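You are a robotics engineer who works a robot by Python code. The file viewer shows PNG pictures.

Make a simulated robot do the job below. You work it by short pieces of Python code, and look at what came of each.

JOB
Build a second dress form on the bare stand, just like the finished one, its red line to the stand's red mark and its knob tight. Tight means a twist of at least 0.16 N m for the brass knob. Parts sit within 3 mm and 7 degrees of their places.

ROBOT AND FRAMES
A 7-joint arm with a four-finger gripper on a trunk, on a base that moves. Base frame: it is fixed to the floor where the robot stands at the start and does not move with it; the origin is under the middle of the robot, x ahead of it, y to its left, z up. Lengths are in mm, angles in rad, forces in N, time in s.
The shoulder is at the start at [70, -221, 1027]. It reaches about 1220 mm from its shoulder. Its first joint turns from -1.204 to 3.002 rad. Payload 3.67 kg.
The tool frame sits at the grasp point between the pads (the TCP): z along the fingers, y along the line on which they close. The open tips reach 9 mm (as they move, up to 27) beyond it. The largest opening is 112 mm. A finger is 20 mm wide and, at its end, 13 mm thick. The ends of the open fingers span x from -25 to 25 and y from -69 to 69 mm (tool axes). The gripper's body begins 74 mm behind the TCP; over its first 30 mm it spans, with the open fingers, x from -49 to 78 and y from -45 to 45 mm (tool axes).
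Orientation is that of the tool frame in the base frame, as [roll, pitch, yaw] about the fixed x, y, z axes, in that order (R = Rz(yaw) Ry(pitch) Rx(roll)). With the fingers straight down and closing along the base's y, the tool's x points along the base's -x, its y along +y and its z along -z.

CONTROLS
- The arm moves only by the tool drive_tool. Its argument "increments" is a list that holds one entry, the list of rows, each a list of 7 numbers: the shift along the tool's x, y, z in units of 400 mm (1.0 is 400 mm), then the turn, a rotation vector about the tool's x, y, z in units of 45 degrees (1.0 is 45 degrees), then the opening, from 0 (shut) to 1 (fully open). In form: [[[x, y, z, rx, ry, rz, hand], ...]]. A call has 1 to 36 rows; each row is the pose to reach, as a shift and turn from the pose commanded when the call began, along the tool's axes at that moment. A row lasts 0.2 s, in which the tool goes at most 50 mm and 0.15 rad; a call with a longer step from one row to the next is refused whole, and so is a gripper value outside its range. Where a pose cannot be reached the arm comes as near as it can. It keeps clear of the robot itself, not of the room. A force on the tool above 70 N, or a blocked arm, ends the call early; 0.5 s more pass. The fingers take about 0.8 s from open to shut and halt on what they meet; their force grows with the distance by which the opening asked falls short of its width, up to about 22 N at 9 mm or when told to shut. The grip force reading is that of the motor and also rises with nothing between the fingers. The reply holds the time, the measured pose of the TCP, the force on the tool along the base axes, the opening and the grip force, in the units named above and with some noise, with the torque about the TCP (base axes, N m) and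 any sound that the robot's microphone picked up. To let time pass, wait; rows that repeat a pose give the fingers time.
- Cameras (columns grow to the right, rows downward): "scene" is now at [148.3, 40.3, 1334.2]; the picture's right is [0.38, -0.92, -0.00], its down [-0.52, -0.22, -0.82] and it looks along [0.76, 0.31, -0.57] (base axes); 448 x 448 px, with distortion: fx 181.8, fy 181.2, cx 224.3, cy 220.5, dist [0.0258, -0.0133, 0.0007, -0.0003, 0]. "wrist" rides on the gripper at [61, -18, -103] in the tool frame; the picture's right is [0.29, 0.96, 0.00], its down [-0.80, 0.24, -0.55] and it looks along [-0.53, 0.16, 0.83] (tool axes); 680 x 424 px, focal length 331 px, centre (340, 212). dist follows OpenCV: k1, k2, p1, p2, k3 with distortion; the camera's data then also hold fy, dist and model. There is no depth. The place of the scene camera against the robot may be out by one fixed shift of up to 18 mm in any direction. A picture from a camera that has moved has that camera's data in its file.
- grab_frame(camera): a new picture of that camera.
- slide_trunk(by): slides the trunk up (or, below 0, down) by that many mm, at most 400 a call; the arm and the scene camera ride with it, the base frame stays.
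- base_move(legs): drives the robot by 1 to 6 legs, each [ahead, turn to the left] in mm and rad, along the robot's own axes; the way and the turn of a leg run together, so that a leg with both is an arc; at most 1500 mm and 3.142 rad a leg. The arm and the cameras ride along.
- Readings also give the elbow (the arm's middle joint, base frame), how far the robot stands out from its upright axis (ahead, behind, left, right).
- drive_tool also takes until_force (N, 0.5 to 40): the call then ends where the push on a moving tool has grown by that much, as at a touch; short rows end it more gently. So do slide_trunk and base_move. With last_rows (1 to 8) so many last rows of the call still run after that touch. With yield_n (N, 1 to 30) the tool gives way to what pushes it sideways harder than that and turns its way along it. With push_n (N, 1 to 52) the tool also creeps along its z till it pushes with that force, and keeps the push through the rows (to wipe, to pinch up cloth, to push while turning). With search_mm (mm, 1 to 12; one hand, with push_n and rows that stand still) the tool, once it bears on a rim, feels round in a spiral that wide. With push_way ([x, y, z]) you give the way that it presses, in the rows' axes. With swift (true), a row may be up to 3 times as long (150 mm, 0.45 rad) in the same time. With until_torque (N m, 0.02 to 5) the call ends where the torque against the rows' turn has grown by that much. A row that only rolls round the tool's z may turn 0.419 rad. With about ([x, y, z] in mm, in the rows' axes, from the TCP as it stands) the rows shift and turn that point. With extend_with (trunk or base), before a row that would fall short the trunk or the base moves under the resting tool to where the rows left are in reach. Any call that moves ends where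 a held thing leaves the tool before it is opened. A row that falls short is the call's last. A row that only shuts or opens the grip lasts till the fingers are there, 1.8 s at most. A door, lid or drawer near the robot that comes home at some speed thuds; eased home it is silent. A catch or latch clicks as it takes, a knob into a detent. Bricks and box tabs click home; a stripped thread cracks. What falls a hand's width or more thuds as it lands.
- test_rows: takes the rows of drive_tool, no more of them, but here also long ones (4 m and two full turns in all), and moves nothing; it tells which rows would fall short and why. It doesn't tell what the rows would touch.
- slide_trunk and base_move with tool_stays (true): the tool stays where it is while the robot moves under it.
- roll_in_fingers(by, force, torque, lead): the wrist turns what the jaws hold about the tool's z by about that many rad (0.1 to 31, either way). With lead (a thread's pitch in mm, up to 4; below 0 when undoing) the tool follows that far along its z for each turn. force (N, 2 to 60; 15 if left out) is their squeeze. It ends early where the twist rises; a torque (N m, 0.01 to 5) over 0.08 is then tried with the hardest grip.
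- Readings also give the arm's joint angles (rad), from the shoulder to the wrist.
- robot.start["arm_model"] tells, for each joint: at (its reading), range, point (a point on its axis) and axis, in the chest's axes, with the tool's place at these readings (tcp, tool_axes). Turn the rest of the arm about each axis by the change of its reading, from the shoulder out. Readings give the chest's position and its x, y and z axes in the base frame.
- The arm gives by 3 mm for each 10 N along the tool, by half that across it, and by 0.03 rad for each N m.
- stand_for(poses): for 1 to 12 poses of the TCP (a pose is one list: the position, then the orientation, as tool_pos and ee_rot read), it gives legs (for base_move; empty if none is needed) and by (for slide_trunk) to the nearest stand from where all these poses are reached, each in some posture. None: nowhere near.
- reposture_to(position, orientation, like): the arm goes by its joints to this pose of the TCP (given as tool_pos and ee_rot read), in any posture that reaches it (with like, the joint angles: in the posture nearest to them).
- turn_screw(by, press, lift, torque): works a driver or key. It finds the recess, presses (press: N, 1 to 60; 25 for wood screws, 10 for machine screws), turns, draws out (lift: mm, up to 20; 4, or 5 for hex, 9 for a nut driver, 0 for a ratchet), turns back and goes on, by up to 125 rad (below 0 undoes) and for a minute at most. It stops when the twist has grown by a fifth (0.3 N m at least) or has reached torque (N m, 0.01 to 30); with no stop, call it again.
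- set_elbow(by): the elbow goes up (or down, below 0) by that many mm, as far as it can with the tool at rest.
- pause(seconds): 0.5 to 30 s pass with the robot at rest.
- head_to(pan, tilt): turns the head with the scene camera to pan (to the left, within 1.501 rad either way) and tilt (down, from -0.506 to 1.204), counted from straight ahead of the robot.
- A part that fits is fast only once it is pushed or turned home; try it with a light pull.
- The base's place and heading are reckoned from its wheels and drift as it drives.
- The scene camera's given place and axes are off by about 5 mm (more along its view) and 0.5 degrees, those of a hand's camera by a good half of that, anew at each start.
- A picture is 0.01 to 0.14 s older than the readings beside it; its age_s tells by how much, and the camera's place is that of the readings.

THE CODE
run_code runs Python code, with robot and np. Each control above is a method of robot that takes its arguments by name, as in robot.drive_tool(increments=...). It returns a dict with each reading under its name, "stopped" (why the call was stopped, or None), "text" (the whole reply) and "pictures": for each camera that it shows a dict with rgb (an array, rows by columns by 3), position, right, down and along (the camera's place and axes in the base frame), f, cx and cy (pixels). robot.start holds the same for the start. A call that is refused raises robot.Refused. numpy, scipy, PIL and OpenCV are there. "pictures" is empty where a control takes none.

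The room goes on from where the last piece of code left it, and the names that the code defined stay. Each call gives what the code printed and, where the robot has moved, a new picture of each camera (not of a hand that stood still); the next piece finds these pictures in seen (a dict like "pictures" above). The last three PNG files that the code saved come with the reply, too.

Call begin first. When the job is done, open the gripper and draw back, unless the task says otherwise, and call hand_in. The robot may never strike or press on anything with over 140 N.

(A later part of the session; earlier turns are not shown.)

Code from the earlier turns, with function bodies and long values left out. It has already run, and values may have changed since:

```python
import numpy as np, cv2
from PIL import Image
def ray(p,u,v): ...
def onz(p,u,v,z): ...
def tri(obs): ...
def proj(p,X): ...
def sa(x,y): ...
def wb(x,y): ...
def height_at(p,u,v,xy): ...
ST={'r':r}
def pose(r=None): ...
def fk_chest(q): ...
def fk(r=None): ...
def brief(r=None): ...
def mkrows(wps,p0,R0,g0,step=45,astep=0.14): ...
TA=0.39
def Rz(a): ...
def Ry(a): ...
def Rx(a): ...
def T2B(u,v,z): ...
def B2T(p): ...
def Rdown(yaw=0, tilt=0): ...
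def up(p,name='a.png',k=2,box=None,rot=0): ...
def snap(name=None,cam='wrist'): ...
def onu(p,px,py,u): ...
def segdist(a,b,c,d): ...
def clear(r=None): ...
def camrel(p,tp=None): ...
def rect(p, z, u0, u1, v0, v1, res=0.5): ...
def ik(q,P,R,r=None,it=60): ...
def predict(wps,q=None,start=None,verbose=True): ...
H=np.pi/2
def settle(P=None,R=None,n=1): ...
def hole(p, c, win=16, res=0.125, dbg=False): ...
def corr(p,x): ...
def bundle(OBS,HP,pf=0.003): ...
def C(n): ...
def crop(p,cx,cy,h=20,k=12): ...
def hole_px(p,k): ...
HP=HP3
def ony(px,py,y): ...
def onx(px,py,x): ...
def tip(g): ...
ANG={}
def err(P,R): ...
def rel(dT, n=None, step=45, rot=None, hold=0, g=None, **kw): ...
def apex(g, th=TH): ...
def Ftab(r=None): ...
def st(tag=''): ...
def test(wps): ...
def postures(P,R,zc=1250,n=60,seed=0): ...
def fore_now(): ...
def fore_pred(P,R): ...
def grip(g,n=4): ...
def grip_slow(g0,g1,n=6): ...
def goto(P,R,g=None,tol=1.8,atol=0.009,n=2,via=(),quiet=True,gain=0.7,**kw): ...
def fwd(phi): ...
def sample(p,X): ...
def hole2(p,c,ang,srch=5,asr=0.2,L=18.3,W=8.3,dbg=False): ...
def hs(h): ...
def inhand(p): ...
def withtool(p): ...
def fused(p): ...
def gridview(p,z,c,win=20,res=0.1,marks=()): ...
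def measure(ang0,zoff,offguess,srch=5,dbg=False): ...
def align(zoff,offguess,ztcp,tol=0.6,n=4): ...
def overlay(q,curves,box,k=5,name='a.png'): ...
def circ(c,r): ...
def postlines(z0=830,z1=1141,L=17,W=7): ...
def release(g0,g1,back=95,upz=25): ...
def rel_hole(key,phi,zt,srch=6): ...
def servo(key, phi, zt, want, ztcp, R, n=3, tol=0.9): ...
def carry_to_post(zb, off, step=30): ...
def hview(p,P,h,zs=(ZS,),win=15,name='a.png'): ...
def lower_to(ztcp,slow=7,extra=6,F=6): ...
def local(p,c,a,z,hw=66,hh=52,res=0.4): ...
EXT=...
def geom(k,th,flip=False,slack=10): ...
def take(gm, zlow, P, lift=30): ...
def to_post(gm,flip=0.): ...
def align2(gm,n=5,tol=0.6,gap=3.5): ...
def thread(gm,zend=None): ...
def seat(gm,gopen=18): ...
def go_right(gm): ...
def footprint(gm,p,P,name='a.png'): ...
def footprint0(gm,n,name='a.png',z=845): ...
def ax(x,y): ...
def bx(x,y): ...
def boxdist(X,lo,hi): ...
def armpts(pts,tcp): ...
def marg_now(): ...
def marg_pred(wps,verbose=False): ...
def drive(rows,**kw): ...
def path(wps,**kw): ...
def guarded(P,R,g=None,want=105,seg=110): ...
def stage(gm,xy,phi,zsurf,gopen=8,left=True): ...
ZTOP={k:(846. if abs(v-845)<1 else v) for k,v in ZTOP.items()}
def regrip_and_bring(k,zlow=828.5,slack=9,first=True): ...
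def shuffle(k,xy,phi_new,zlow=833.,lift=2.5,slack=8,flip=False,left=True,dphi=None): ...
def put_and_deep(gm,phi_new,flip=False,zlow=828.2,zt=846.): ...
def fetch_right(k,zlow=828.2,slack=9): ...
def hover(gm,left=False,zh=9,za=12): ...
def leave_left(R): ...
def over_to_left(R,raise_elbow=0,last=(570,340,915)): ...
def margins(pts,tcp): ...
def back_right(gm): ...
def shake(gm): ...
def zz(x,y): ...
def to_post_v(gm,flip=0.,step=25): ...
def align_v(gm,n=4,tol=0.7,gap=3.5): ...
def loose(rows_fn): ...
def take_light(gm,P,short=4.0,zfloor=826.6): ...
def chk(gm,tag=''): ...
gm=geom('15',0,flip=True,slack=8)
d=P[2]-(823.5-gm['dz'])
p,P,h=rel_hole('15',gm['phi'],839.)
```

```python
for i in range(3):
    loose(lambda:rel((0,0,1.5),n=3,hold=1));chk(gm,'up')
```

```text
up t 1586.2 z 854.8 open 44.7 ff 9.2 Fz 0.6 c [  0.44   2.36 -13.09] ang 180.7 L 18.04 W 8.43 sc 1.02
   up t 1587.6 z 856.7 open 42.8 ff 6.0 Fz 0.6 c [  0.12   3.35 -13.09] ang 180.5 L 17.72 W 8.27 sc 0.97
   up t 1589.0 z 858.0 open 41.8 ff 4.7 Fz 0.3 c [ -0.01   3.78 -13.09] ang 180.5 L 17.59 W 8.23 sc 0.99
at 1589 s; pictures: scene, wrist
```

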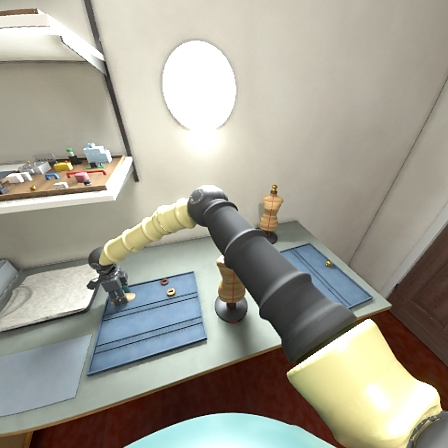

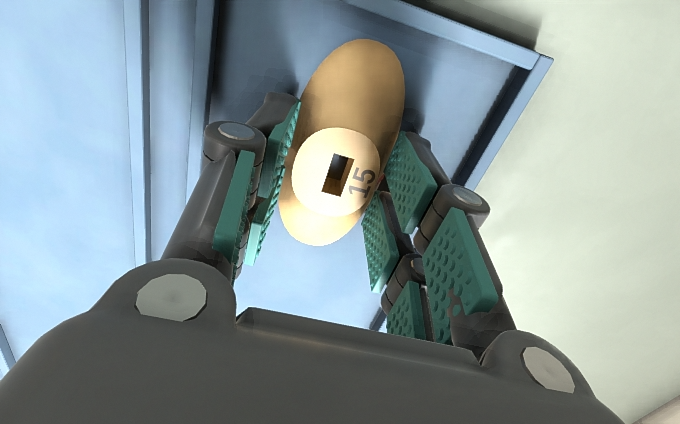

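```python
grip_slow(42,54,3);rel((0,0,4))
p,P,h=rel_hole('15',gm['phi'],839.);HP['15']=h['c'].copy()
gm['want']=gm['want']+np.array([0,15.,0])
p,P,h=servo('15',gm['phi'],839.,gm['want'],860,gm['R'])
grip(51,2);rel((0,0,-12),n=15,until_force=3.0);st('floor')
p,P,h=rel_hole('15',gm['phi'],839.);print((h['c']-P).round(1));gm['zoff']=839-(P[2]+B2T(pose()[0])[2])/2;gm['Rpick']=fused(p)['tool'][1]
grip_slow(51,38,6);chk(gm,'shut')
for i in range(3):
    loose(lambda:rel((0,0,1.7),n=3,hold=1));chk(gm,'up')
```

```text
servo e [-0.9 14.4  2. ] [-0.  1.  1.] c [812.24 500.41 839.  ] ang 180.3 L 18.41 W 8.59 sc 0.98
  servo e [ 0.1 -0.4  0.3] [ 0. -0.  1.] c [812.28 500.47 839.  ] ang 180.4 L 18.47 W 8.67 sc 0.97
floor t 1597.7 T [812.6 485.8 851.6] F [-0.5 -0.1  1.3] M [-0.03 -0.03  0.  ] open 50.8 ff 0.1 | stop: stopped in row 12: the force on the tool changed by as much as was asked; the commanded pose now lies on the row's line, as far along as the tool got []
[ -0.   15.3 -12.5]
   shut t 1600.5 z 852.4 open 45.4 ff 16.2 Fz 2.3 c [  0.41  15.7  -12.56] ang 180.9 L 18.26 W 8.59 sc 0.97
   up t 1602.3 z 854.6 open 44.7 ff 11.7 Fz 1.7 c [  0.26  16.08 -12.56] ang 180.8 L 18.13 W 8.53 sc 0.98
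   up t 1603.8 z 856.8 open 42.6 ff 9.9 Fz 1.7 c [ -0.15  17.07 -12.56] ang 180.9 L 17.75 W 8.34 sc 0.91
   up t 1605.1 z 857.4 open 42.4 ff 9.0 Fz 0.2 c [ -0.21  17.42 -12.56] ang 180.9 L 17.61 W 8.28 sc 0.88
at 1605 s; pictures: scene, wrist
```

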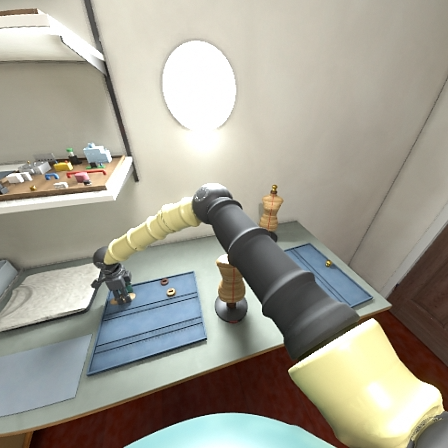

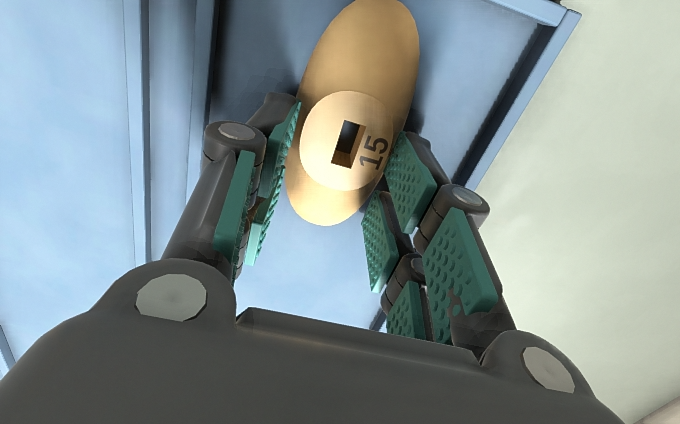

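```python
grip_slow(42,58,3);rel((0,0,18),n=3)
p,P,h=rel_hole('15',gm['phi'],839.);HP['15']=h['c'].copy();print(hs(h));st();brief()
for th in (0.9,1.1):
    Rt=Rdown(-H+0.01,th);print(th,apex(47,th))
    marg_pred([(T2B(812,496,900),Rt),(T2B(812,496,862),Rt)],True)
```

```text
c [811.99 500.79 839.  ] ang 180.9 L 18.50 W 8.68 sc 1.02
 t 1608.4 T [811.9 485.6 875.9] F [ 0.  -0.1 -0.1] M [ 0.02  0.04 -0.01] open 57.9 ff 0.0 | stop: None []
t 1608.4 pos [566.3, 757.8, 875.9] rot [-3.141, -0.002, 1.971] F [-0.8, 0.1, -0.9] M [0.0, 0.04, -0.01] open 57.9 ff 0.0 
  q [1.744, -0.096, 0.934, 1.316, 1.958, 1.004, -0.312] elbow [566.7, 346.7, 1344.1] chest [-18.7, 237.4, 1275.4] stopped None
   ['mean force: [0.06, -0.12, -0.07]', 'stops so far: 2, the hardest at 111 N']
0.9 (np.float64(5.091964613897662), np.float64(-35.955889700603336))
   to [812. 496. 900.] shelf,wall,form,post [ 84. 247. 293. -15.] q [ 1.43  0.31  1.3   1.53  2.01  0.43 -0.71] elbow [ 652. -104. 1193.] e 0.001
   to [812. 496. 862.] shelf,wall,form,post [235. 247. 299. -39.] q [ 1.37  0.3   1.3   1.49  2.01  0.42 -0.76] elbow [ 648.  -98. 1165.] e 0.000
1.1 (np.float64(12.133796878591285), np.float64(-34.22754856983228))
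   to [812. 496. 900.] shelf,wall,form,post [ 82. 247. 293. -43.] q [ 1.24  0.37  1.5   1.52  2.11  0.42 -0.96] elbow [ 624. -130. 1109.] e 0.001
   to [812. 496. 862.] shelf,wall,form,post [275. 247. 311. -45.] q [ 1.17  0.35  1.51  1.47  2.11  0.43 -1.03] elbow [ 615. -123. 1080.] e 0.000
at 1608 s; pictures: scene, wrist
```

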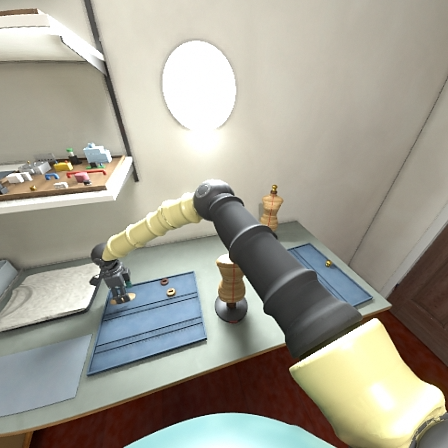

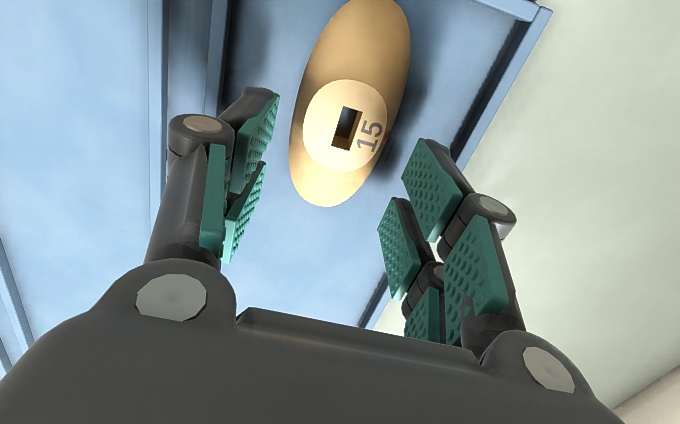

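```python
import inspect
print(EXT,ANG,ZTOP,HP)
p=snap('w.png','wrist'); p2=snap('s.png','scene')
```

```text
{'1': (40, 35.6), '2': (41.6, 36), '3': (41.6, 36), '4': (39.5, 35), '5': (36.4, 34), '6': (32.4, 31.2), '7': (27.6, 28.8), '8': (26, 30), '9': (28, 35), '10': (30, 42.4), '11': (31.2, 43.5), '12': (31.6, 43), '13': (31.6, 36.8), '14': (30, 30.5), '15': (24.2, 22.8), '16': (19, 16.8)} {'4': np.float64(0.08927068071811606), '14': np.float64(-1.4587718714360458), '7': np.float64(0.09105744143431327), '11': np.float64(0.09011935826803108), '9': np.float64(0.09605395689226626), '2': np.float64(0.09195609520869374), '12': np.float64(0.09126808357488148), '5': np.float64(0.09075712110370514), 'plate': np.float64(0.08872092319346292), '1': np.float64(-0.1780235837034216), '3': np.float64(0.09075712110370514), '6': np.float64(0.09075712110370514), '8': np.float64(0.09075712110370514), '10': np.float64(0.09075712110370514), '13': np.float64(-1.457349925415265), '15': np.float64(3.152064629101759), '16': np.float64(3.1712632508736966)} {'1': 835.0, '2': 846.0, '3': 846.0, '4': 846.0, '5': 846, '6': 846, '7': 846.0, '8': 846, '9': 846.0, '10': 846, '11': 846.0, '12': 846.0, '13': 846.0, '14': 846.0, '15': 839.0, '16': 839.5} {'1': array([ 569.78, -124.02,  835.  ]), '13': array([ 760.69, -424.46,  846.  ]), '15': array([811.99, 500.79, 839.  ]), '16': array([782.55, 292.63, 838.37]), '3': array([ 647.56, -430.43,  846.  ]), '6': array([ 648.56, -429.57,  846.  ]), '8': array([ 650.07, -428.95,  846.  ]), 'cap': array([852.77, 322.04, 832.55]), 'spool': array([841.88, 270.75, 878.45]), 'stud': array([ 651.39,   43.87, 1159.59]), '4': array([ 546.37, -321.07,  846.  ]), '14': array([ 642.21, -313.82,  846.  ]), '7': array([ 738.53, -305.6 ,  846.  ]), '11': array([ 838.37, -296.05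,  846.  ]), '9': array([ 562.73, -439.38,  846.  ]), '2': array([ 650.15, -430.75,  845.  ]), '12': array([ 754.01, -422.35,  846.  ]), '5': array([ 649.48, -428.81,  846.  ]), 'plate': array([ 610.76, -532.34,  831.67]), '10': array([ 648.42, -428.36,  846.  ])}
at 1608 s; pictures: none, as the robot has not moved
```

```python
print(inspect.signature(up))
p=snap('w'); p2=snap('s','scene')
up(p,'a.png',2); up(p2,'b.png',2)
Image.fromarray(rect(fused(p),832,680,920,400,600,0.3)).save('c.png')
brief()
```

```text
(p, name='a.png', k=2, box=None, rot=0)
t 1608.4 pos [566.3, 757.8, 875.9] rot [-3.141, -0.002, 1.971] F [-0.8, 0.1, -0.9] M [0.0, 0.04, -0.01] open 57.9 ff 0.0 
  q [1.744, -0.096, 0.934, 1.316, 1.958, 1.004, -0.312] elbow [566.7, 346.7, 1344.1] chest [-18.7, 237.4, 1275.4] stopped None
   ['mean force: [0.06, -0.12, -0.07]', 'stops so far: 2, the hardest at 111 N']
at 1608 s; pictures: a.png, b.png, c.png
```

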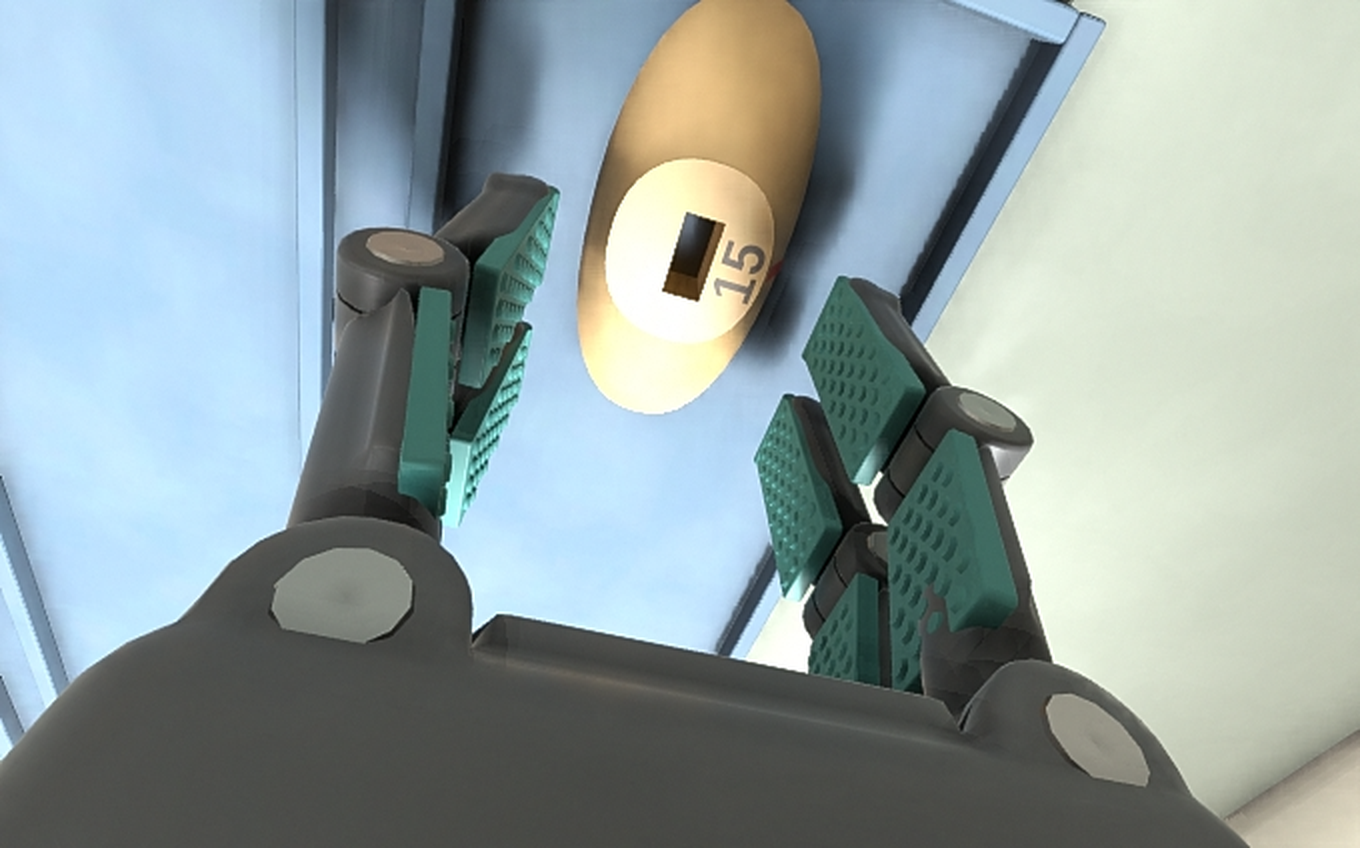

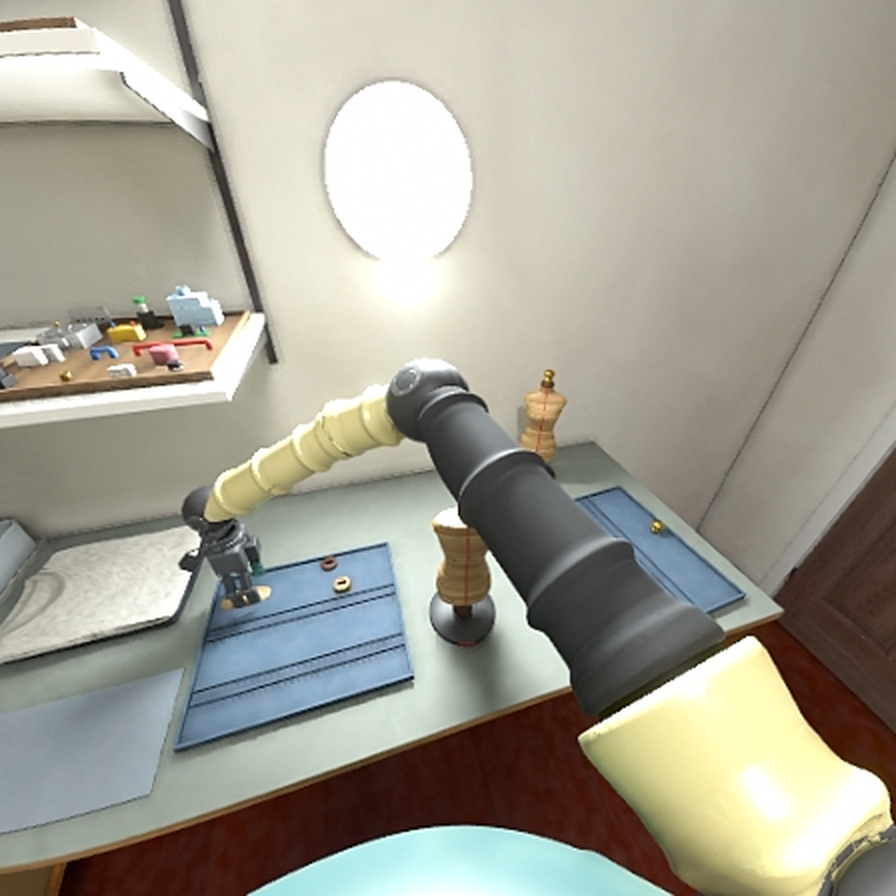

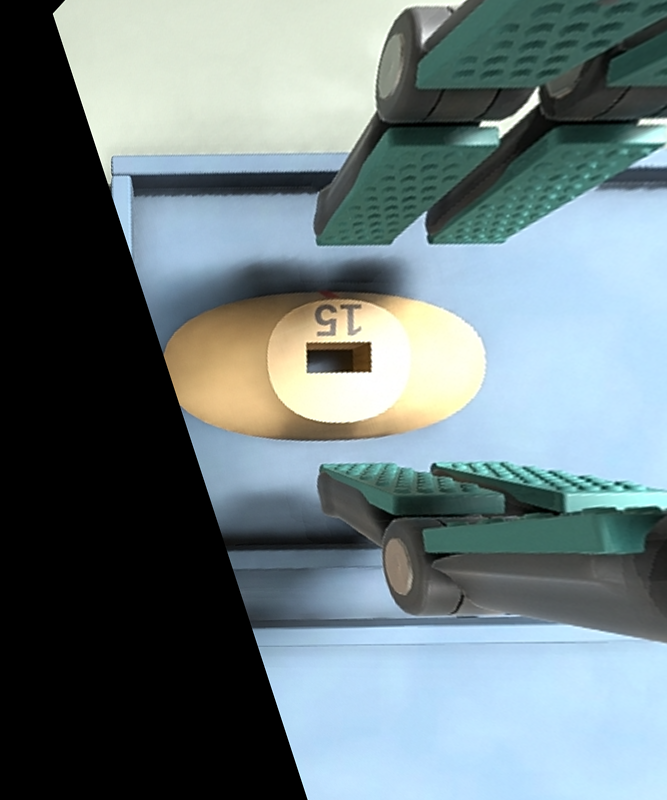

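```python
print([ (j['range']) for j in robot.start['arm_model']['joints']] if 'joints' in robot.start['arm_model'] else robot.start['arm_model'])
R15=Rdown(-H+np.radians(0.9),0)
p,P,h=rel_hole('15',np.radians(0.9),839);print(P,hs(h))
# centre of the base is 0.7 mm off the hole (back side is toward -u now)
tgt=np.array([h['c'][0]-0.7,h['c'][1]-15])
goto(T2B(*tgt,826.3+tip(47)+6),R15,g=54,step=10,tol=1.2)
rel((0,0,-9),n=12,until_force=2.0);st('floor');rel((0,0,0.7))
p,P,h=rel_hole('15',np.radians(0.9),839);print(P,hs(h));z0=P[2]
grip_slow(54,44.5,5);settle();st('light');print(Ftab())
for i in range(2):
    rel((0,0,3),n=2);settle();p=snap();f=fused(p);P=B2T(f['tool'][0])
    print(i,'dz',(P[2]-z0).round(1),'open',ST['r']['opening'],'ff',ST['r']['finger_force'],Ftab().round(2),hs(hole2(f,np.r_[HP['15'][:2],839],np.radians(0.9),srch=6)))
```

```text
{'at': [2.18445, -0.19722, 1.93278, 1.72997, 2.20069, 1.66295, -1.07198], 'range': [[-1.15192, 2.96706], [-0.40143, 2.56563], [-2.56563, 2.56563], [0.03491, 2.51327], [-2.86234, 2.86234], [-2.00713, 2.00713], [-3.00197, 3.00197]], 'point': [[69.9, -136.2, 0.1], [69.9, -221.5, 0.1], [194.9, -190.9, 88.2], [473.8, -86.0, 300.5], [427.5, 60.7, 336.1], [272.0, 346.1, 366.2], [272.0, 346.1, 311.2]], 'axis': [[0.0, -1.0, 0.0], [0.5759, 0.0, -0.8175], [0.8016, 0.196, 0.5648], [-0.4819, -0.3472, 0.8045], [-0.4763, 0.8744, 0.0921], [-0.8782, -0.4784, -0.0002], [0.0002, 0.0001, -1.0]], 'slides': [False, False, False, False, False, False, False], 'tcp': [272.1, 346.1, 144.7], 'tool_axes': [[-1.0, 0.0001, -0.0002], [0.0001, 1.0, 0.0001], [0.0002, 0.0001, -1.0]]}
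[811.69 485.58 875.13] c [811.92 500.76 839.  ] ang 0.8 L 18.47 W 8.64 sc 0.95
floor t 1613.3 T [809.5 487.1 851.7] F [ 0.  -0.7  2.3] M [0.   0.03 0.  ] open 54.3 ff 0.3 | stop: stopped in row 11: the force on the tool changed by as much as was asked; the commanded pose now lies on the row's line, as far along as the tool got []
[811.64 485.85 851.59] c [812.   500.28 839.  ] ang 0.8 L 18.32 W 8.59 sc 0.94
light t 1617.2 T [811.3 485.6 852.5] F [0.5 0.2 2.2] M [ 0.03  0.01 -0.01] open 45.5 ff 2.4 | stop: None []
[0.5  0.16 2.21]
t 1618.3 pos [564.8, 759.1, 853.8] rot [3.14, 0.0, 1.978] F [-0.2, 0.2, 0.3] M [0.0, 0.0, 0.02] open 44.4 ff 0.5 
  q [1.717, -0.105, 0.923, 1.302, 1.941, 0.99, -0.312] elbow [569.4, 348.8, 1328.2] chest [-18.7, 237.5, 1275.4] stopped stopped in row 2: the held thing left the tool; the commanded pose is now the measured one
   ["joints allow a turn about the tool's z of: [3.665, -2.618]", 'stops so far: 2, the hardest at 111 N', 'stopped in row 2: the held thing left the tool; the commanded pose is now the measured one']
Traceback (most recent call last):
  File "code143", line 12, in <module>
    rel((0,0,3),n=2);settle();p=snap();f=fused(p);P=B2T(f['tool'][0])
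    ~~~^^^^^^^^^^^^^
  File "code32", line 22, in rel
    return drive(rows+[rows[-1]]*hold,**kw)
  File "code72", line 31, in drive
    brief();raise RuntimeError(r['stopped'])
            ^^^^^^^^^^^^^^^^^^^^^^^^^^^^^^^^
RuntimeError: stopped in row 2: the held thing left the tool; the commanded pose is now the measured one
at 1618 s; pictures: scene, wrist
```

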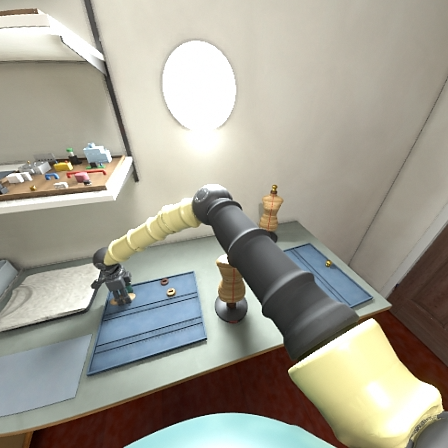

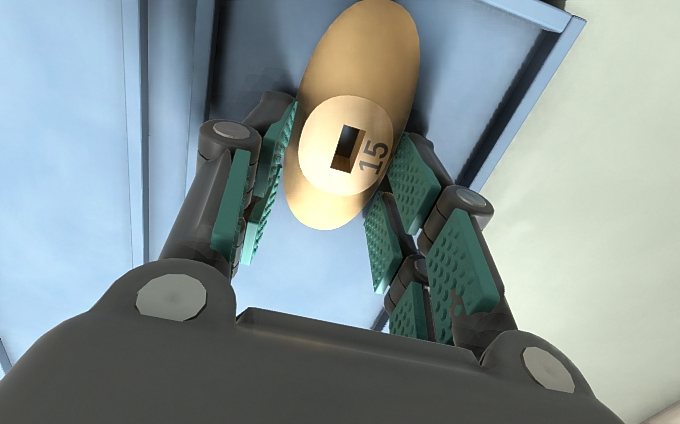

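```python
grip(54,3);rel((0,0,8),n=2)
p,P,h=rel_hole('15',np.radians(0.9),839);print(P,hs(h));HP['15']=h['c'].copy()
goto(T2B(h['c'][0]-0.7,h['c'][1],835.8+tip(40)),R15,g=50,step=10,tol=1.2)
grip_slow(50,37,4);settle();st('fork')
print(marg_pred([(T2B(786,430,862),R15)],True))
loose(lambda: rel((-12,-35,0),n=9,until_force=6))
settle();st('half');p=snap();f=fused(p);P=B2T(f['tool'][0]);h=hole2(f,np.r_[P[:2],839],0,srch=10);print(P,hs(h))
up(p,'a.png',2)
```

```text
[811.24 486.67 863.43] c [811.95 500.85 839.  ] ang 1.2 L 18.47 W 8.64 sc 0.94
fork t 1623.3 T [809.9 501.1 862. ] F [-0.7 -0.4  2.9] M [-0.04  0.02 -0.02] open 38.5 ff 2.7 | stop: None []
   to [786. 430. 862.] shelf,wall,form,post [ 76. 262. 416. 101.] q [ 1.78 -0.01  0.89  1.48  1.9   0.93 -0.25] elbow [ 661.   56. 1359.] e 0.000
[ 75.95 261.99 416.25 101.38]
half t 1624.8 T [808.9 499.2 861.7] F [-0.2  0.5  2.8] M [-0.02 -0.   -0.01] open 38.3 ff 1.7 | stop: None []
[809.04 499.35 862.02] c [809.79 499.65 839.  ] ang -0.5 L 18.33 W 8.58 sc 0.99
at 1625 s; pictures: scene, wrist, a.png
```

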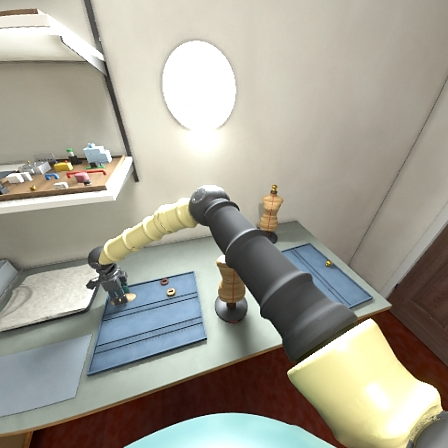

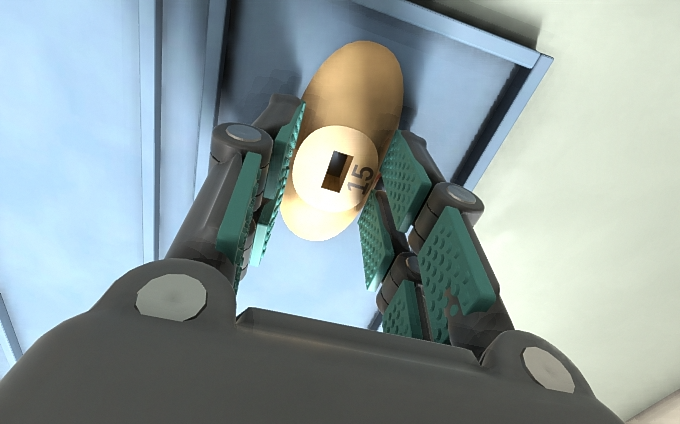

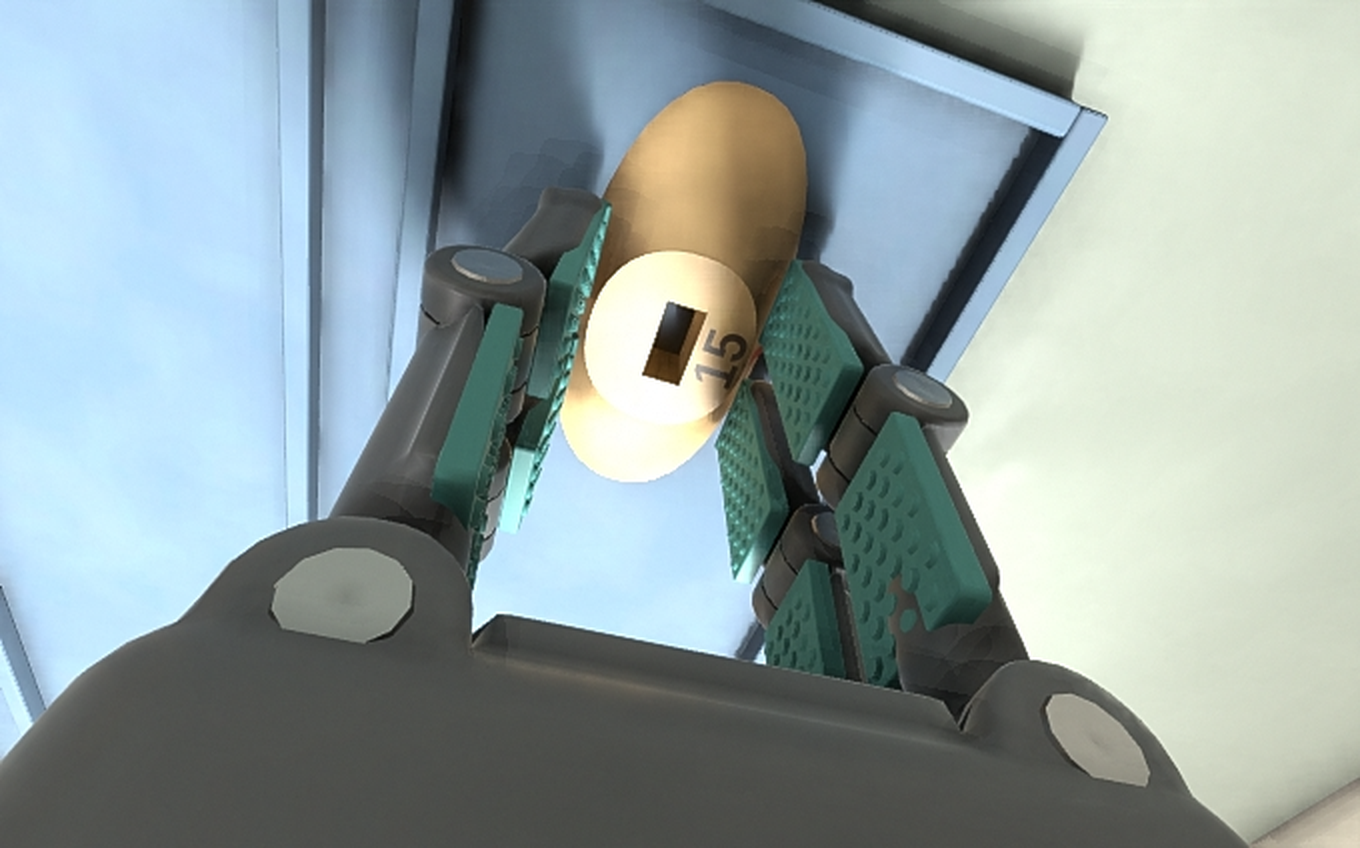

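```python
for i in range(4):
    loose(lambda: rel((-1.5,-4,0),n=2,hold=2));st('step');print('   mean',Ftab().round(2))
settle();p=snap();f=fused(p);P=B2T(f['tool'][0]);h=hole2(f,np.r_[P[:2],839],0,srch=10);print(P,hs(h))
```

```text
step t 1625.7 T [809.4 496.4 862.7] F [0.9 1.1 3.1] M [ 0.07 -0.03  0.01] open 38.3 ff 2.1 | stop: None []
   mean [0.91 1.06 3.13]
step t 1626.6 T [805.3 493.3 862.7] F [0.7 2.1 2.6] M [ 0.05 -0.04 -0.01] open 38.3 ff 2.4 | stop: None []
   mean [0.68 2.09 2.63]
step t 1627.5 T [804.6 487.4 862.7] F [-0.2  1.3  3. ] M [ 0.06 -0.06  0.03] open 38.7 ff 2.8 | stop: None []
   mean [-0.19  1.34  3.04]
step t 1628.4 T [803.4 483.7 863.4] F [1.5 1.7 3.4] M [ 0.07 -0.07  0.  ] open 38.3 ff 2.8 | stop: None []
   mean [1.51 1.73 3.43]
[803.61 483.45 863.18] c [804.54 489.73 839.  ] ang -0.6 L 18.59 W 8.72 sc 1.01
at 1629 s; pictures: scene, wrist
```

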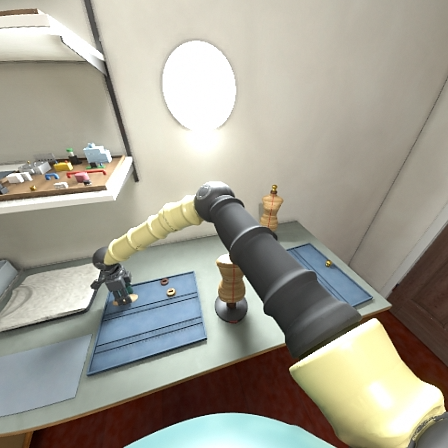

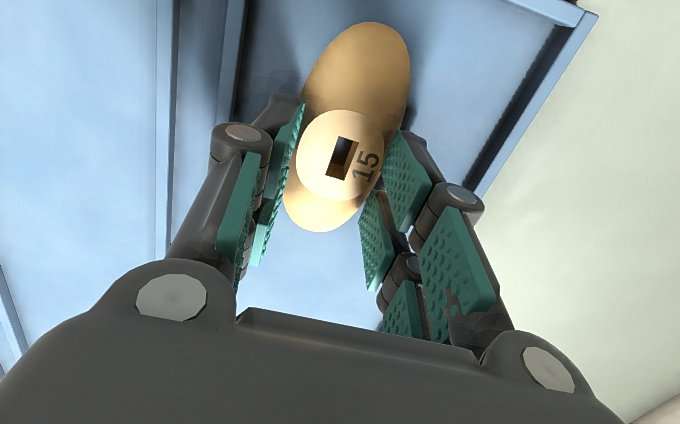

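```python
def Rroll(rho,th,phi=0.,yaw0=-H):
    return Rz(TA+phi)@Ry(rho)@Rz(-TA)@Rdown(yaw0,th)
def tcp_for(pt,loc,R):  # table point pt is to be at tool coordinates loc
    return T2B(*pt)-R@np.array(loc,float)
for v in (490,450,420):
  for th in (-0.3,0.3):
    print('v',v,'th',th)
    cx=25 if th<0 else -25;sv=5 if th<0 else -5
    wps=[]
    for rho,u,z in ((18,784,860),(18,784,838),(30,786,843),(30,768,843)):
        R=Rroll(np.radians(rho),th);wps.append((tcp_for((u,v+sv,z),(cx,-11,26.8),R),R))
    print(marg_pred(wps,True).round())
```

```text
v 490 th -0.3
   to [805. 479. 888.] shelf,wall,form,post [ 40. 214. 463. 100.] q [ 1.65 -0.23  0.94  0.98  2.17  1.51 -0.55] elbow [ 644.  172. 1293.] e 0.001
   to [805. 479. 866.] shelf,wall,form,post [ 52. 214. 497.  97.] q [ 1.62 -0.24  0.93  0.95  2.16  1.5  -0.56] elbow [ 642.  176. 1278.] e 0.000
   to [812. 479. 866.] shelf,wall,form,post [ 80. 167. 520.  95.] q [ 1.52 -0.3   0.95  0.7   2.24  1.71 -0.74] elbow [ 630.  203. 1229.] e 0.000
   to [794. 479. 866.] shelf,wall,form,post [ 76. 185. 506.  88.] q [ 1.54 -0.27  0.96  0.8   2.25  1.68 -0.69] elbow [ 636.  190. 1240.] e 0.000
[ 40. 167. 463.  88.]
v 490 th 0.3
   to [805. 501. 888.] shelf,wall,form,post [ 85. 214. 372.  28.] q [ 1.58  0.04  1.15  1.23  2.19  1.05 -0.54] elbow [ 670.   36. 1267.] e 0.000
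   to [805. 501. 866.] shelf,wall,form,post [119. 214. 373.  15.] q [ 1.56  0.03  1.14  1.21  2.18  1.04 -0.56] elbow [ 669.   40. 1253.] e 0.000
   to [812. 501. 866.] shelf,wall,form,post [135. 167. 388. -17.] q [ 1.48 -0.01  1.2   1.02  2.33  1.25 -0.65] elbow [ 664.   62. 1216.] e 0.001
   to [794. 501. 866.] shelf,wall,form,post [136. 185. 380. -14.] q [ 1.49  0.01  1.19  1.09  2.32  1.22 -0.62] elbow [ 666.   51. 1221.] e 0.000
[ 85. 167. 372. -17.]
v 450 th -0.3
   to [805. 439. 888.] shelf,wall,form,post [ 61. 214. 450.  94.] q [ 1.68 -0.16  0.93  1.08  2.16  1.47 -0.54] elbow [ 654.  135. 1309.] e 0.000
   to [805. 439. 866.] shelf,wall,form,post [ 70. 214. 464.  84.] q [ 1.65 -0.17  0.92  1.06  2.15  1.46 -0.55] elbow [ 653.  139. 1293.] e 0.000
   to [812. 439. 866.] shelf,wall,form,post [ 89. 167. 477.  67.] q [ 1.56 -0.21  0.95  0.84  2.24  1.66 -0.72] elbow [ 647.  160. 1248.] e 0.001
   to [794. 439. 866.] shelf,wall,form,post [ 88. 185. 468.  65.] q [ 1.58 -0.19  0.95  0.92  2.25  1.63 -0.67] elbow [ 651.  149. 1257.] e 0.000
[ 61. 167. 450.  65.]
v 450 th 0.3
   to [805. 461. 888.] shelf,wall,form,post [ 90. 214. 348.  31.] q [ 1.6   0.11  1.13  1.3   2.19  1.03 -0.55] elbow [ 670.   -1. 1275.] e 0.000
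   to [805. 461. 866.] shelf,wall,form,post [131. 214. 348.  18.] q [ 1.57  0.1   1.12  1.29  2.18  1.02 -0.56] elbow [ 670.    3. 1261.] e 0.000
   to [812. 461. 866.] shelf,wall,form,post [147. 167. 359. -12.] q [ 1.5   0.06  1.18  1.1   2.33  1.23 -0.66] elbow [ 668.   23. 1225.] e 0.001
   to [794. 461. 866.] shelf,wall,form,post [148. 185. 352.  -8.] q [ 1.51  0.08  1.18  1.17  2.32  1.2  -0.63] elbow [ 668.   14. 1229.] e 0.000
[ 90. 167. 348. -12.]
v 420 th -0.3
   to [805. 409. 888.] shelf,wall,form,post [ 65. 214. 440.  92.] q [ 1.7  -0.11  0.92  1.15  2.15  1.45 -0.54] elbow [ 659.  108. 1319.] e 0.000
   to [805. 409. 866.] shelf,wall,form,post [ 81. 214. 442.  80.] q [ 1.67 -0.12  0.91  1.13  2.14  1.43 -0.54] elbow [ 659.  112. 1304.] e 0.000
   to [812. 409. 866.] shelf,wall,form,post [ 95. 167. 450.  55.] q [ 1.58 -0.15  0.94  0.93  2.24  1.63 -0.71] elbow [ 656.  130. 1260.] e 0.001
   to [794. 409. 866.] shelf,wall,form,post [ 96. 185. 443.  56.] q [ 1.6  -0.13  0.94  1.    2.24  1.6  -0.67] elbow [ 658.  121. 1269.] e 0.000
[ 65. 167. 440.  55.]
v 420 th 0.3
   to [805. 431. 888.] shelf,wall,form,post [ 94. 214. 332.  34.] q [ 1.61  0.16  1.12  1.35  2.18  1.03 -0.56] elbow [ 669.  -28. 1280.] e 0.000
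   to [805. 431. 866.] shelf,wall,form,post [142. 214. 332.  22.] q [ 1.58  0.15  1.11  1.33  2.17  1.01 -0.57] elbow [ 670.  -24. 1267.] e 0.000
   to [812. 431. 866.] shelf,wall,form,post [159. 167. 339.  -2.] q [ 1.51  0.12  1.17  1.16  2.32  1.22 -0.67] elbow [ 668.   -4. 1231.] e 0.001
   to [794. 431. 866.] shelf,wall,form,post [159. 185. 334.   1.] q [ 1.52  0.13  1.16  1.22  2.32  1.19 -0.64] elbow [ 669.  -14. 1235.] e 0.000
[ 94. 167. 332.  -2.]
at 1629 s; pictures: none, as the robot has not moved
```

```python
loose(lambda: rel((-19,-8,0),n=10,hold=2));st('slid');print(Ftab().round(2))
grip(52,3);rel((0,0,14),n=3);rel((0,-15,0))
settle();p=snap();f=fused(p);P=B2T(f['tool'][0]);h=hole2(f,np.r_[P[0],P[1]+20,839],0,srch=12);print(P,hs(h));HP['15']=h['c'].copy()
d=rect(f,832,715,835,420,560,0.15).copy()
for u in range(720,835,10):
    y=int((835-u)/0.15);cv2.line(d,(0,y),(25,y),(255,0,0),1);cv2.putText(d,str(u),(28,y+4),0,0.45,(255,0,0),1)
Image.fromarray(d).save('a.png')
```

```text
slid t 1631.4 T [785.3 476.1 862.3] F [2.6 0.  3.9] M [ 0.06 -0.12 -0.04] open 38.7 ff 3.8 | stop: None []
[2.56 0.03 3.88]
[782.57 459.06 876.22] c [784.23 483.09 839.  ] ang -0.5 L 18.52 W 8.71 sc 1.27
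at 1636 s; pictures: scene, wrist, a.png
```

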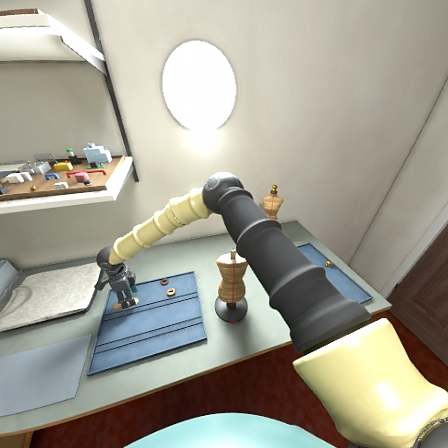

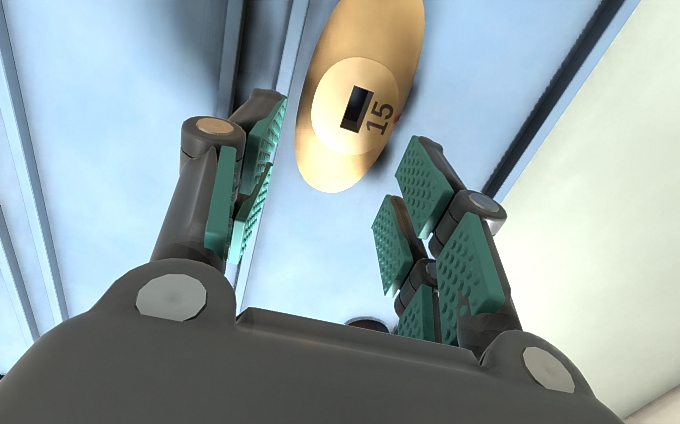

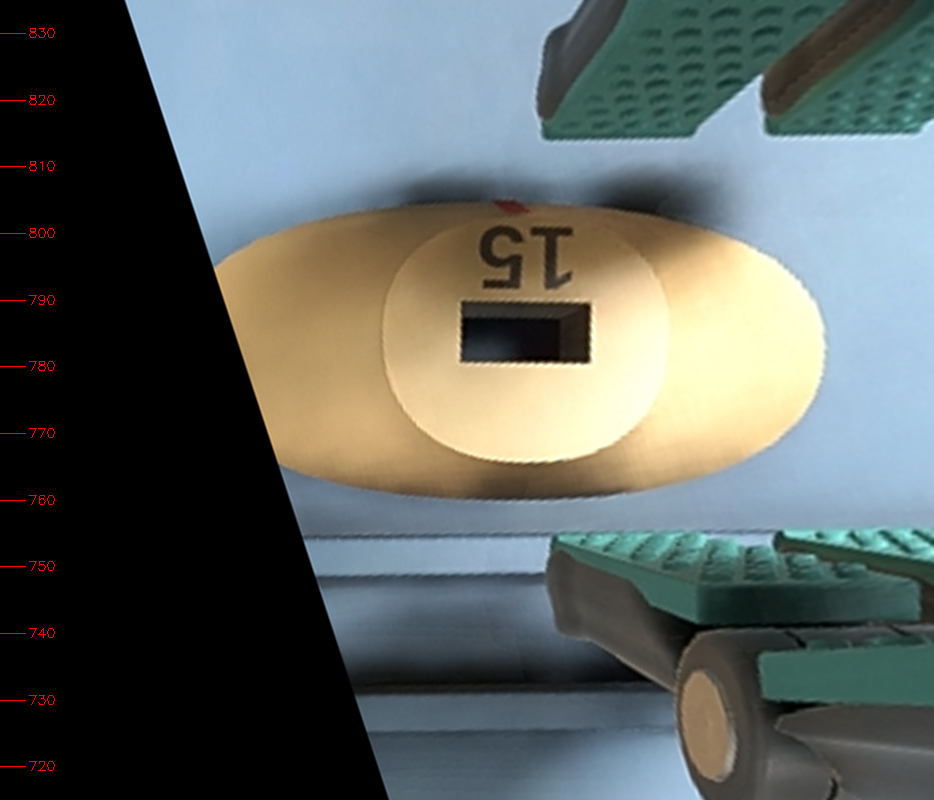

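```python
PH15=np.radians(-0.5);TH16=-0.3
R18=Rroll(np.radians(18),TH16,PH15)
LOC=lambda g:(25,-g/2,tip(g))
c=HP['15']
Pc=np.array([c[0]+2.2,c[1]+4,853])
Pt=tcp_for(Pc,LOC(23),R18);print(B2T(Pt),marg_pred([(Pt,R18)],True))
guarded(Pt,R18,g=23)
goto(Pt,R18,tol=1.0)
Pc[2]=844;goto(tcp_for(Pc,LOC(23),R18),R18,tol=1.0,step=4,until_force=3)
settle();p=snap();f=fused(p);P,R=f['tool'];print('corner',B2T(P+R@np.array(LOC(ST['r']['opening']))).round(1),marg_now().round(),ST['r']['opening'])
up(p,'a.png',4,box=(230,40,480,260))
```

```text
to [807. 471. 881.] shelf,wall,form,post [ 47. 210. 452.  99.] q [ 1.64 -0.22  0.93  0.98  2.17  1.5  -0.55] elbow [ 646.  167. 1291.] e 0.000
[807.45 470.97 880.9 ] [ 46.94 210.4  451.9   98.9 ]
  guarded -> [808. 470. 881.] [ 51. 210. 485.  95.]
corner [786.4 487.5 843.2] [ 54. 213. 488.  93.] 22.4
at 1641 s; pictures: scene, wrist, a.png
```

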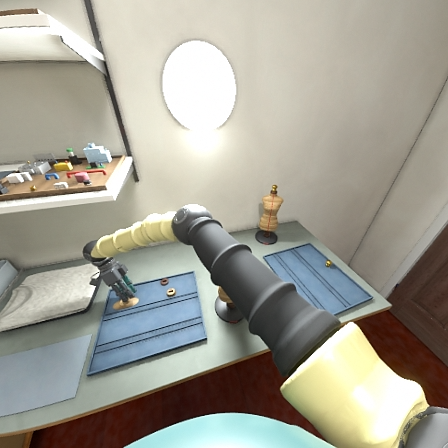

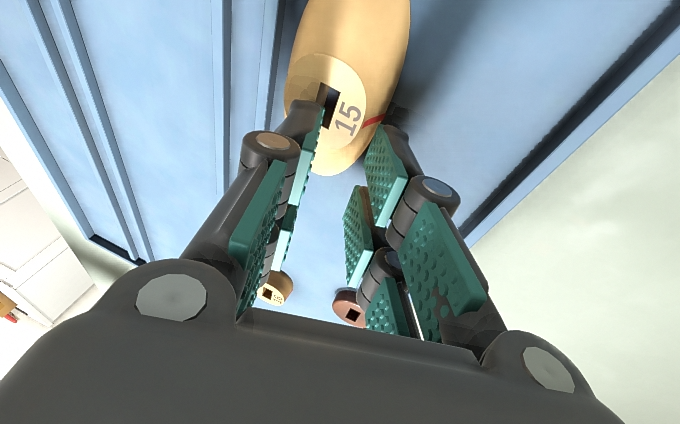

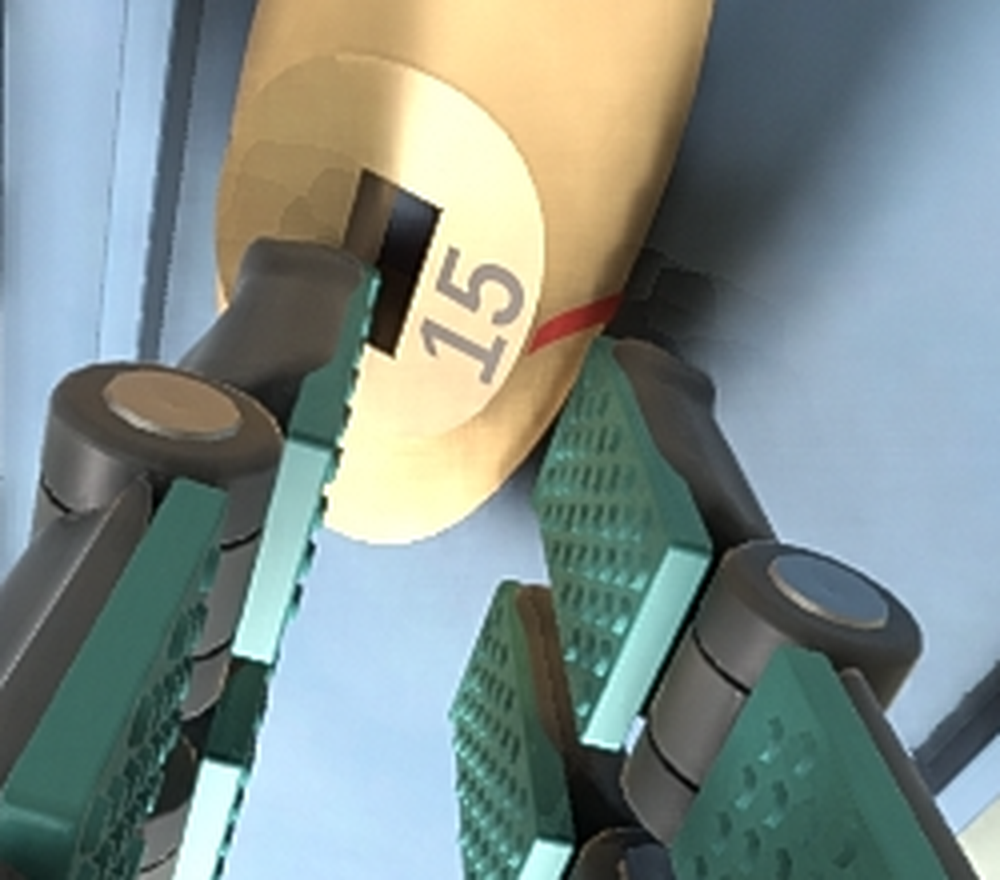

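```python
def overlay(p,pts,box=(280,60,430,170),k=8,name='a.png'):
    f=fused(p);im=np.array(Image.fromarray(p['rgb']).crop(box).resize(((box[2]-box[0])*k,(box[3]-box[1])*k),Image.BICUBIC))
    for X,col in pts:
        q=proj(f,np.atleast_2d(X));q=((q+0.5-np.array(box[:2]))*k).round().astype(np.int32)
        if len(q)>1: cv2.polylines(im,[q],True,col,1)
        else: cv2.circle(im,tuple(int(a) for a in q[0]),4,col,1)
    Image.fromarray(im).save(name)
def fingerpts(p):
    P,R=fused(p)['tool'];g=p['opening'];t=tip(g)
    return [(np.array([P+R@np.array(l) for l in ((25,s*g/2,t),(25,s*(g/2+13),t),(5,s*(g/2+13),t),(5,s*g/2,t))]),(255,255,0)) for s in(-1,1)]
def holepts(c,a):
    return (np.array([T2B(*(c+Rz(a)@np.array([i*4.3,j*9.2,0]))) for i,j in((1,1),(1,-1),(-1,-1),(-1,1))]),(255,0,255))
overlay(p,fingerpts(p)+[holepts(HP['15'],PH15)])
```

```text
at 1641 s; pictures: a.png
```

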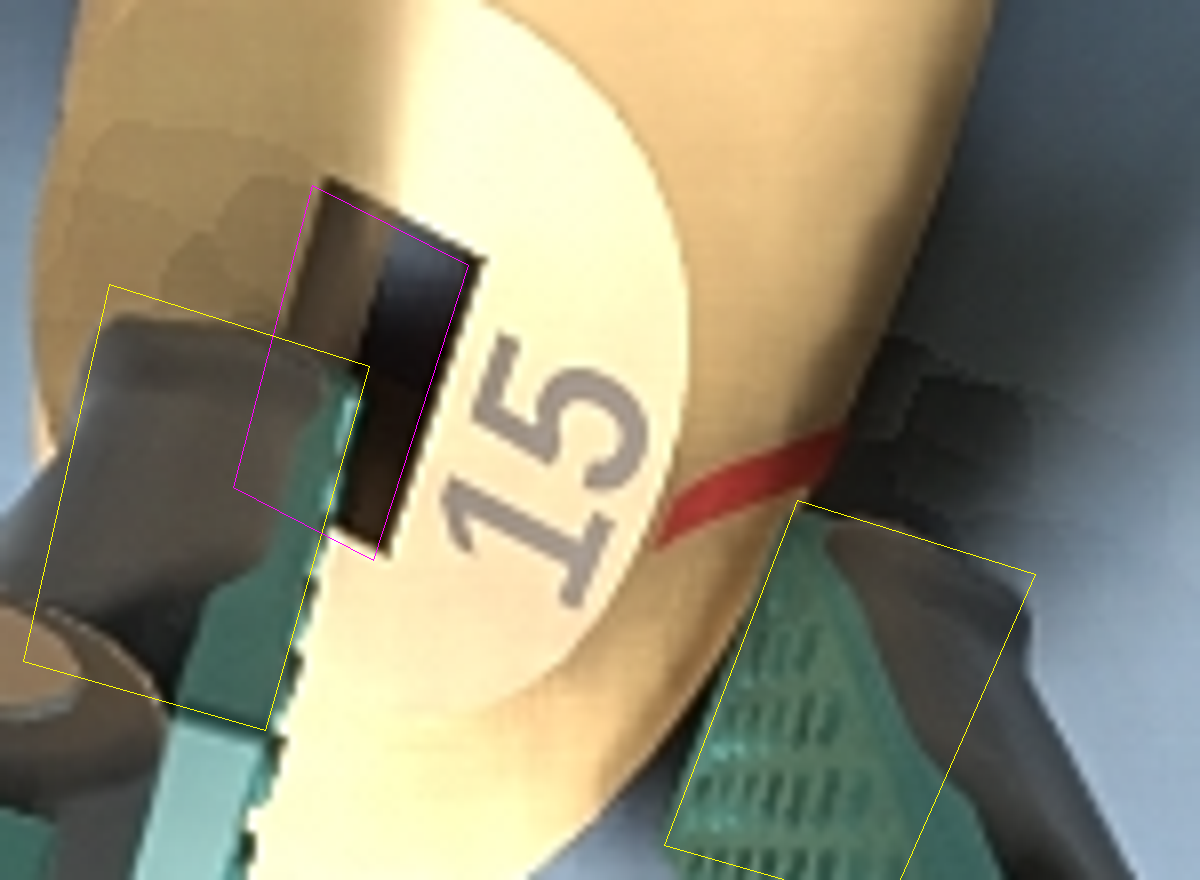

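```python
def corner():
    settle();p=snap();P,R=fused(p)['tool'];g=ST['r']['opening']
    cb=B2T(P+R@np.array(LOC(g)));ca=B2T(P+R@np.array((25,g/2,tip(g))));cbk=B2T(P+R@np.array((25,g/2+13,tip(g))))
    print('  B',cb.round(1),'A',ca.round(1),'Aback z %.1f'%cbk[2],'open',g,'ff',ST['r']['finger_force'],'F',Ftab().round(2));return p,cb
rel((1.0,0,0),hold=1);p,cb=corner()
rel((0,0,-8),n=14,until_force=2.0);st('touch');p,cb=corner()
overlay(p,fingerpts(p)+[holepts(HP['15'],PH15)])
```

```text
B [787.1 487.1 843.1] A [808.5 486.8 836.3] Aback z 832.3 open 22.4 ff 0.1 F [-0.37 -0.09  0.18]
touch t 1644.4 T [806.8 470.6 867.2] F [ 0.2 -0.2  0.9] M [0.05 0.06 0.  ] open 22.4 ff 0.3 | stop: stopped in row 9: the force on the tool changed by as much as was asked; the commanded pose now lies on the row's line, as far along as the tool got []
  B [786.5 485.5 838.8] A [807.9 485.3 832. ] Aback z 828.0 open 22.4 ff 0.1 F [0.11 0.15 0.83]
at 1645 s; pictures: scene, wrist, a.png
```

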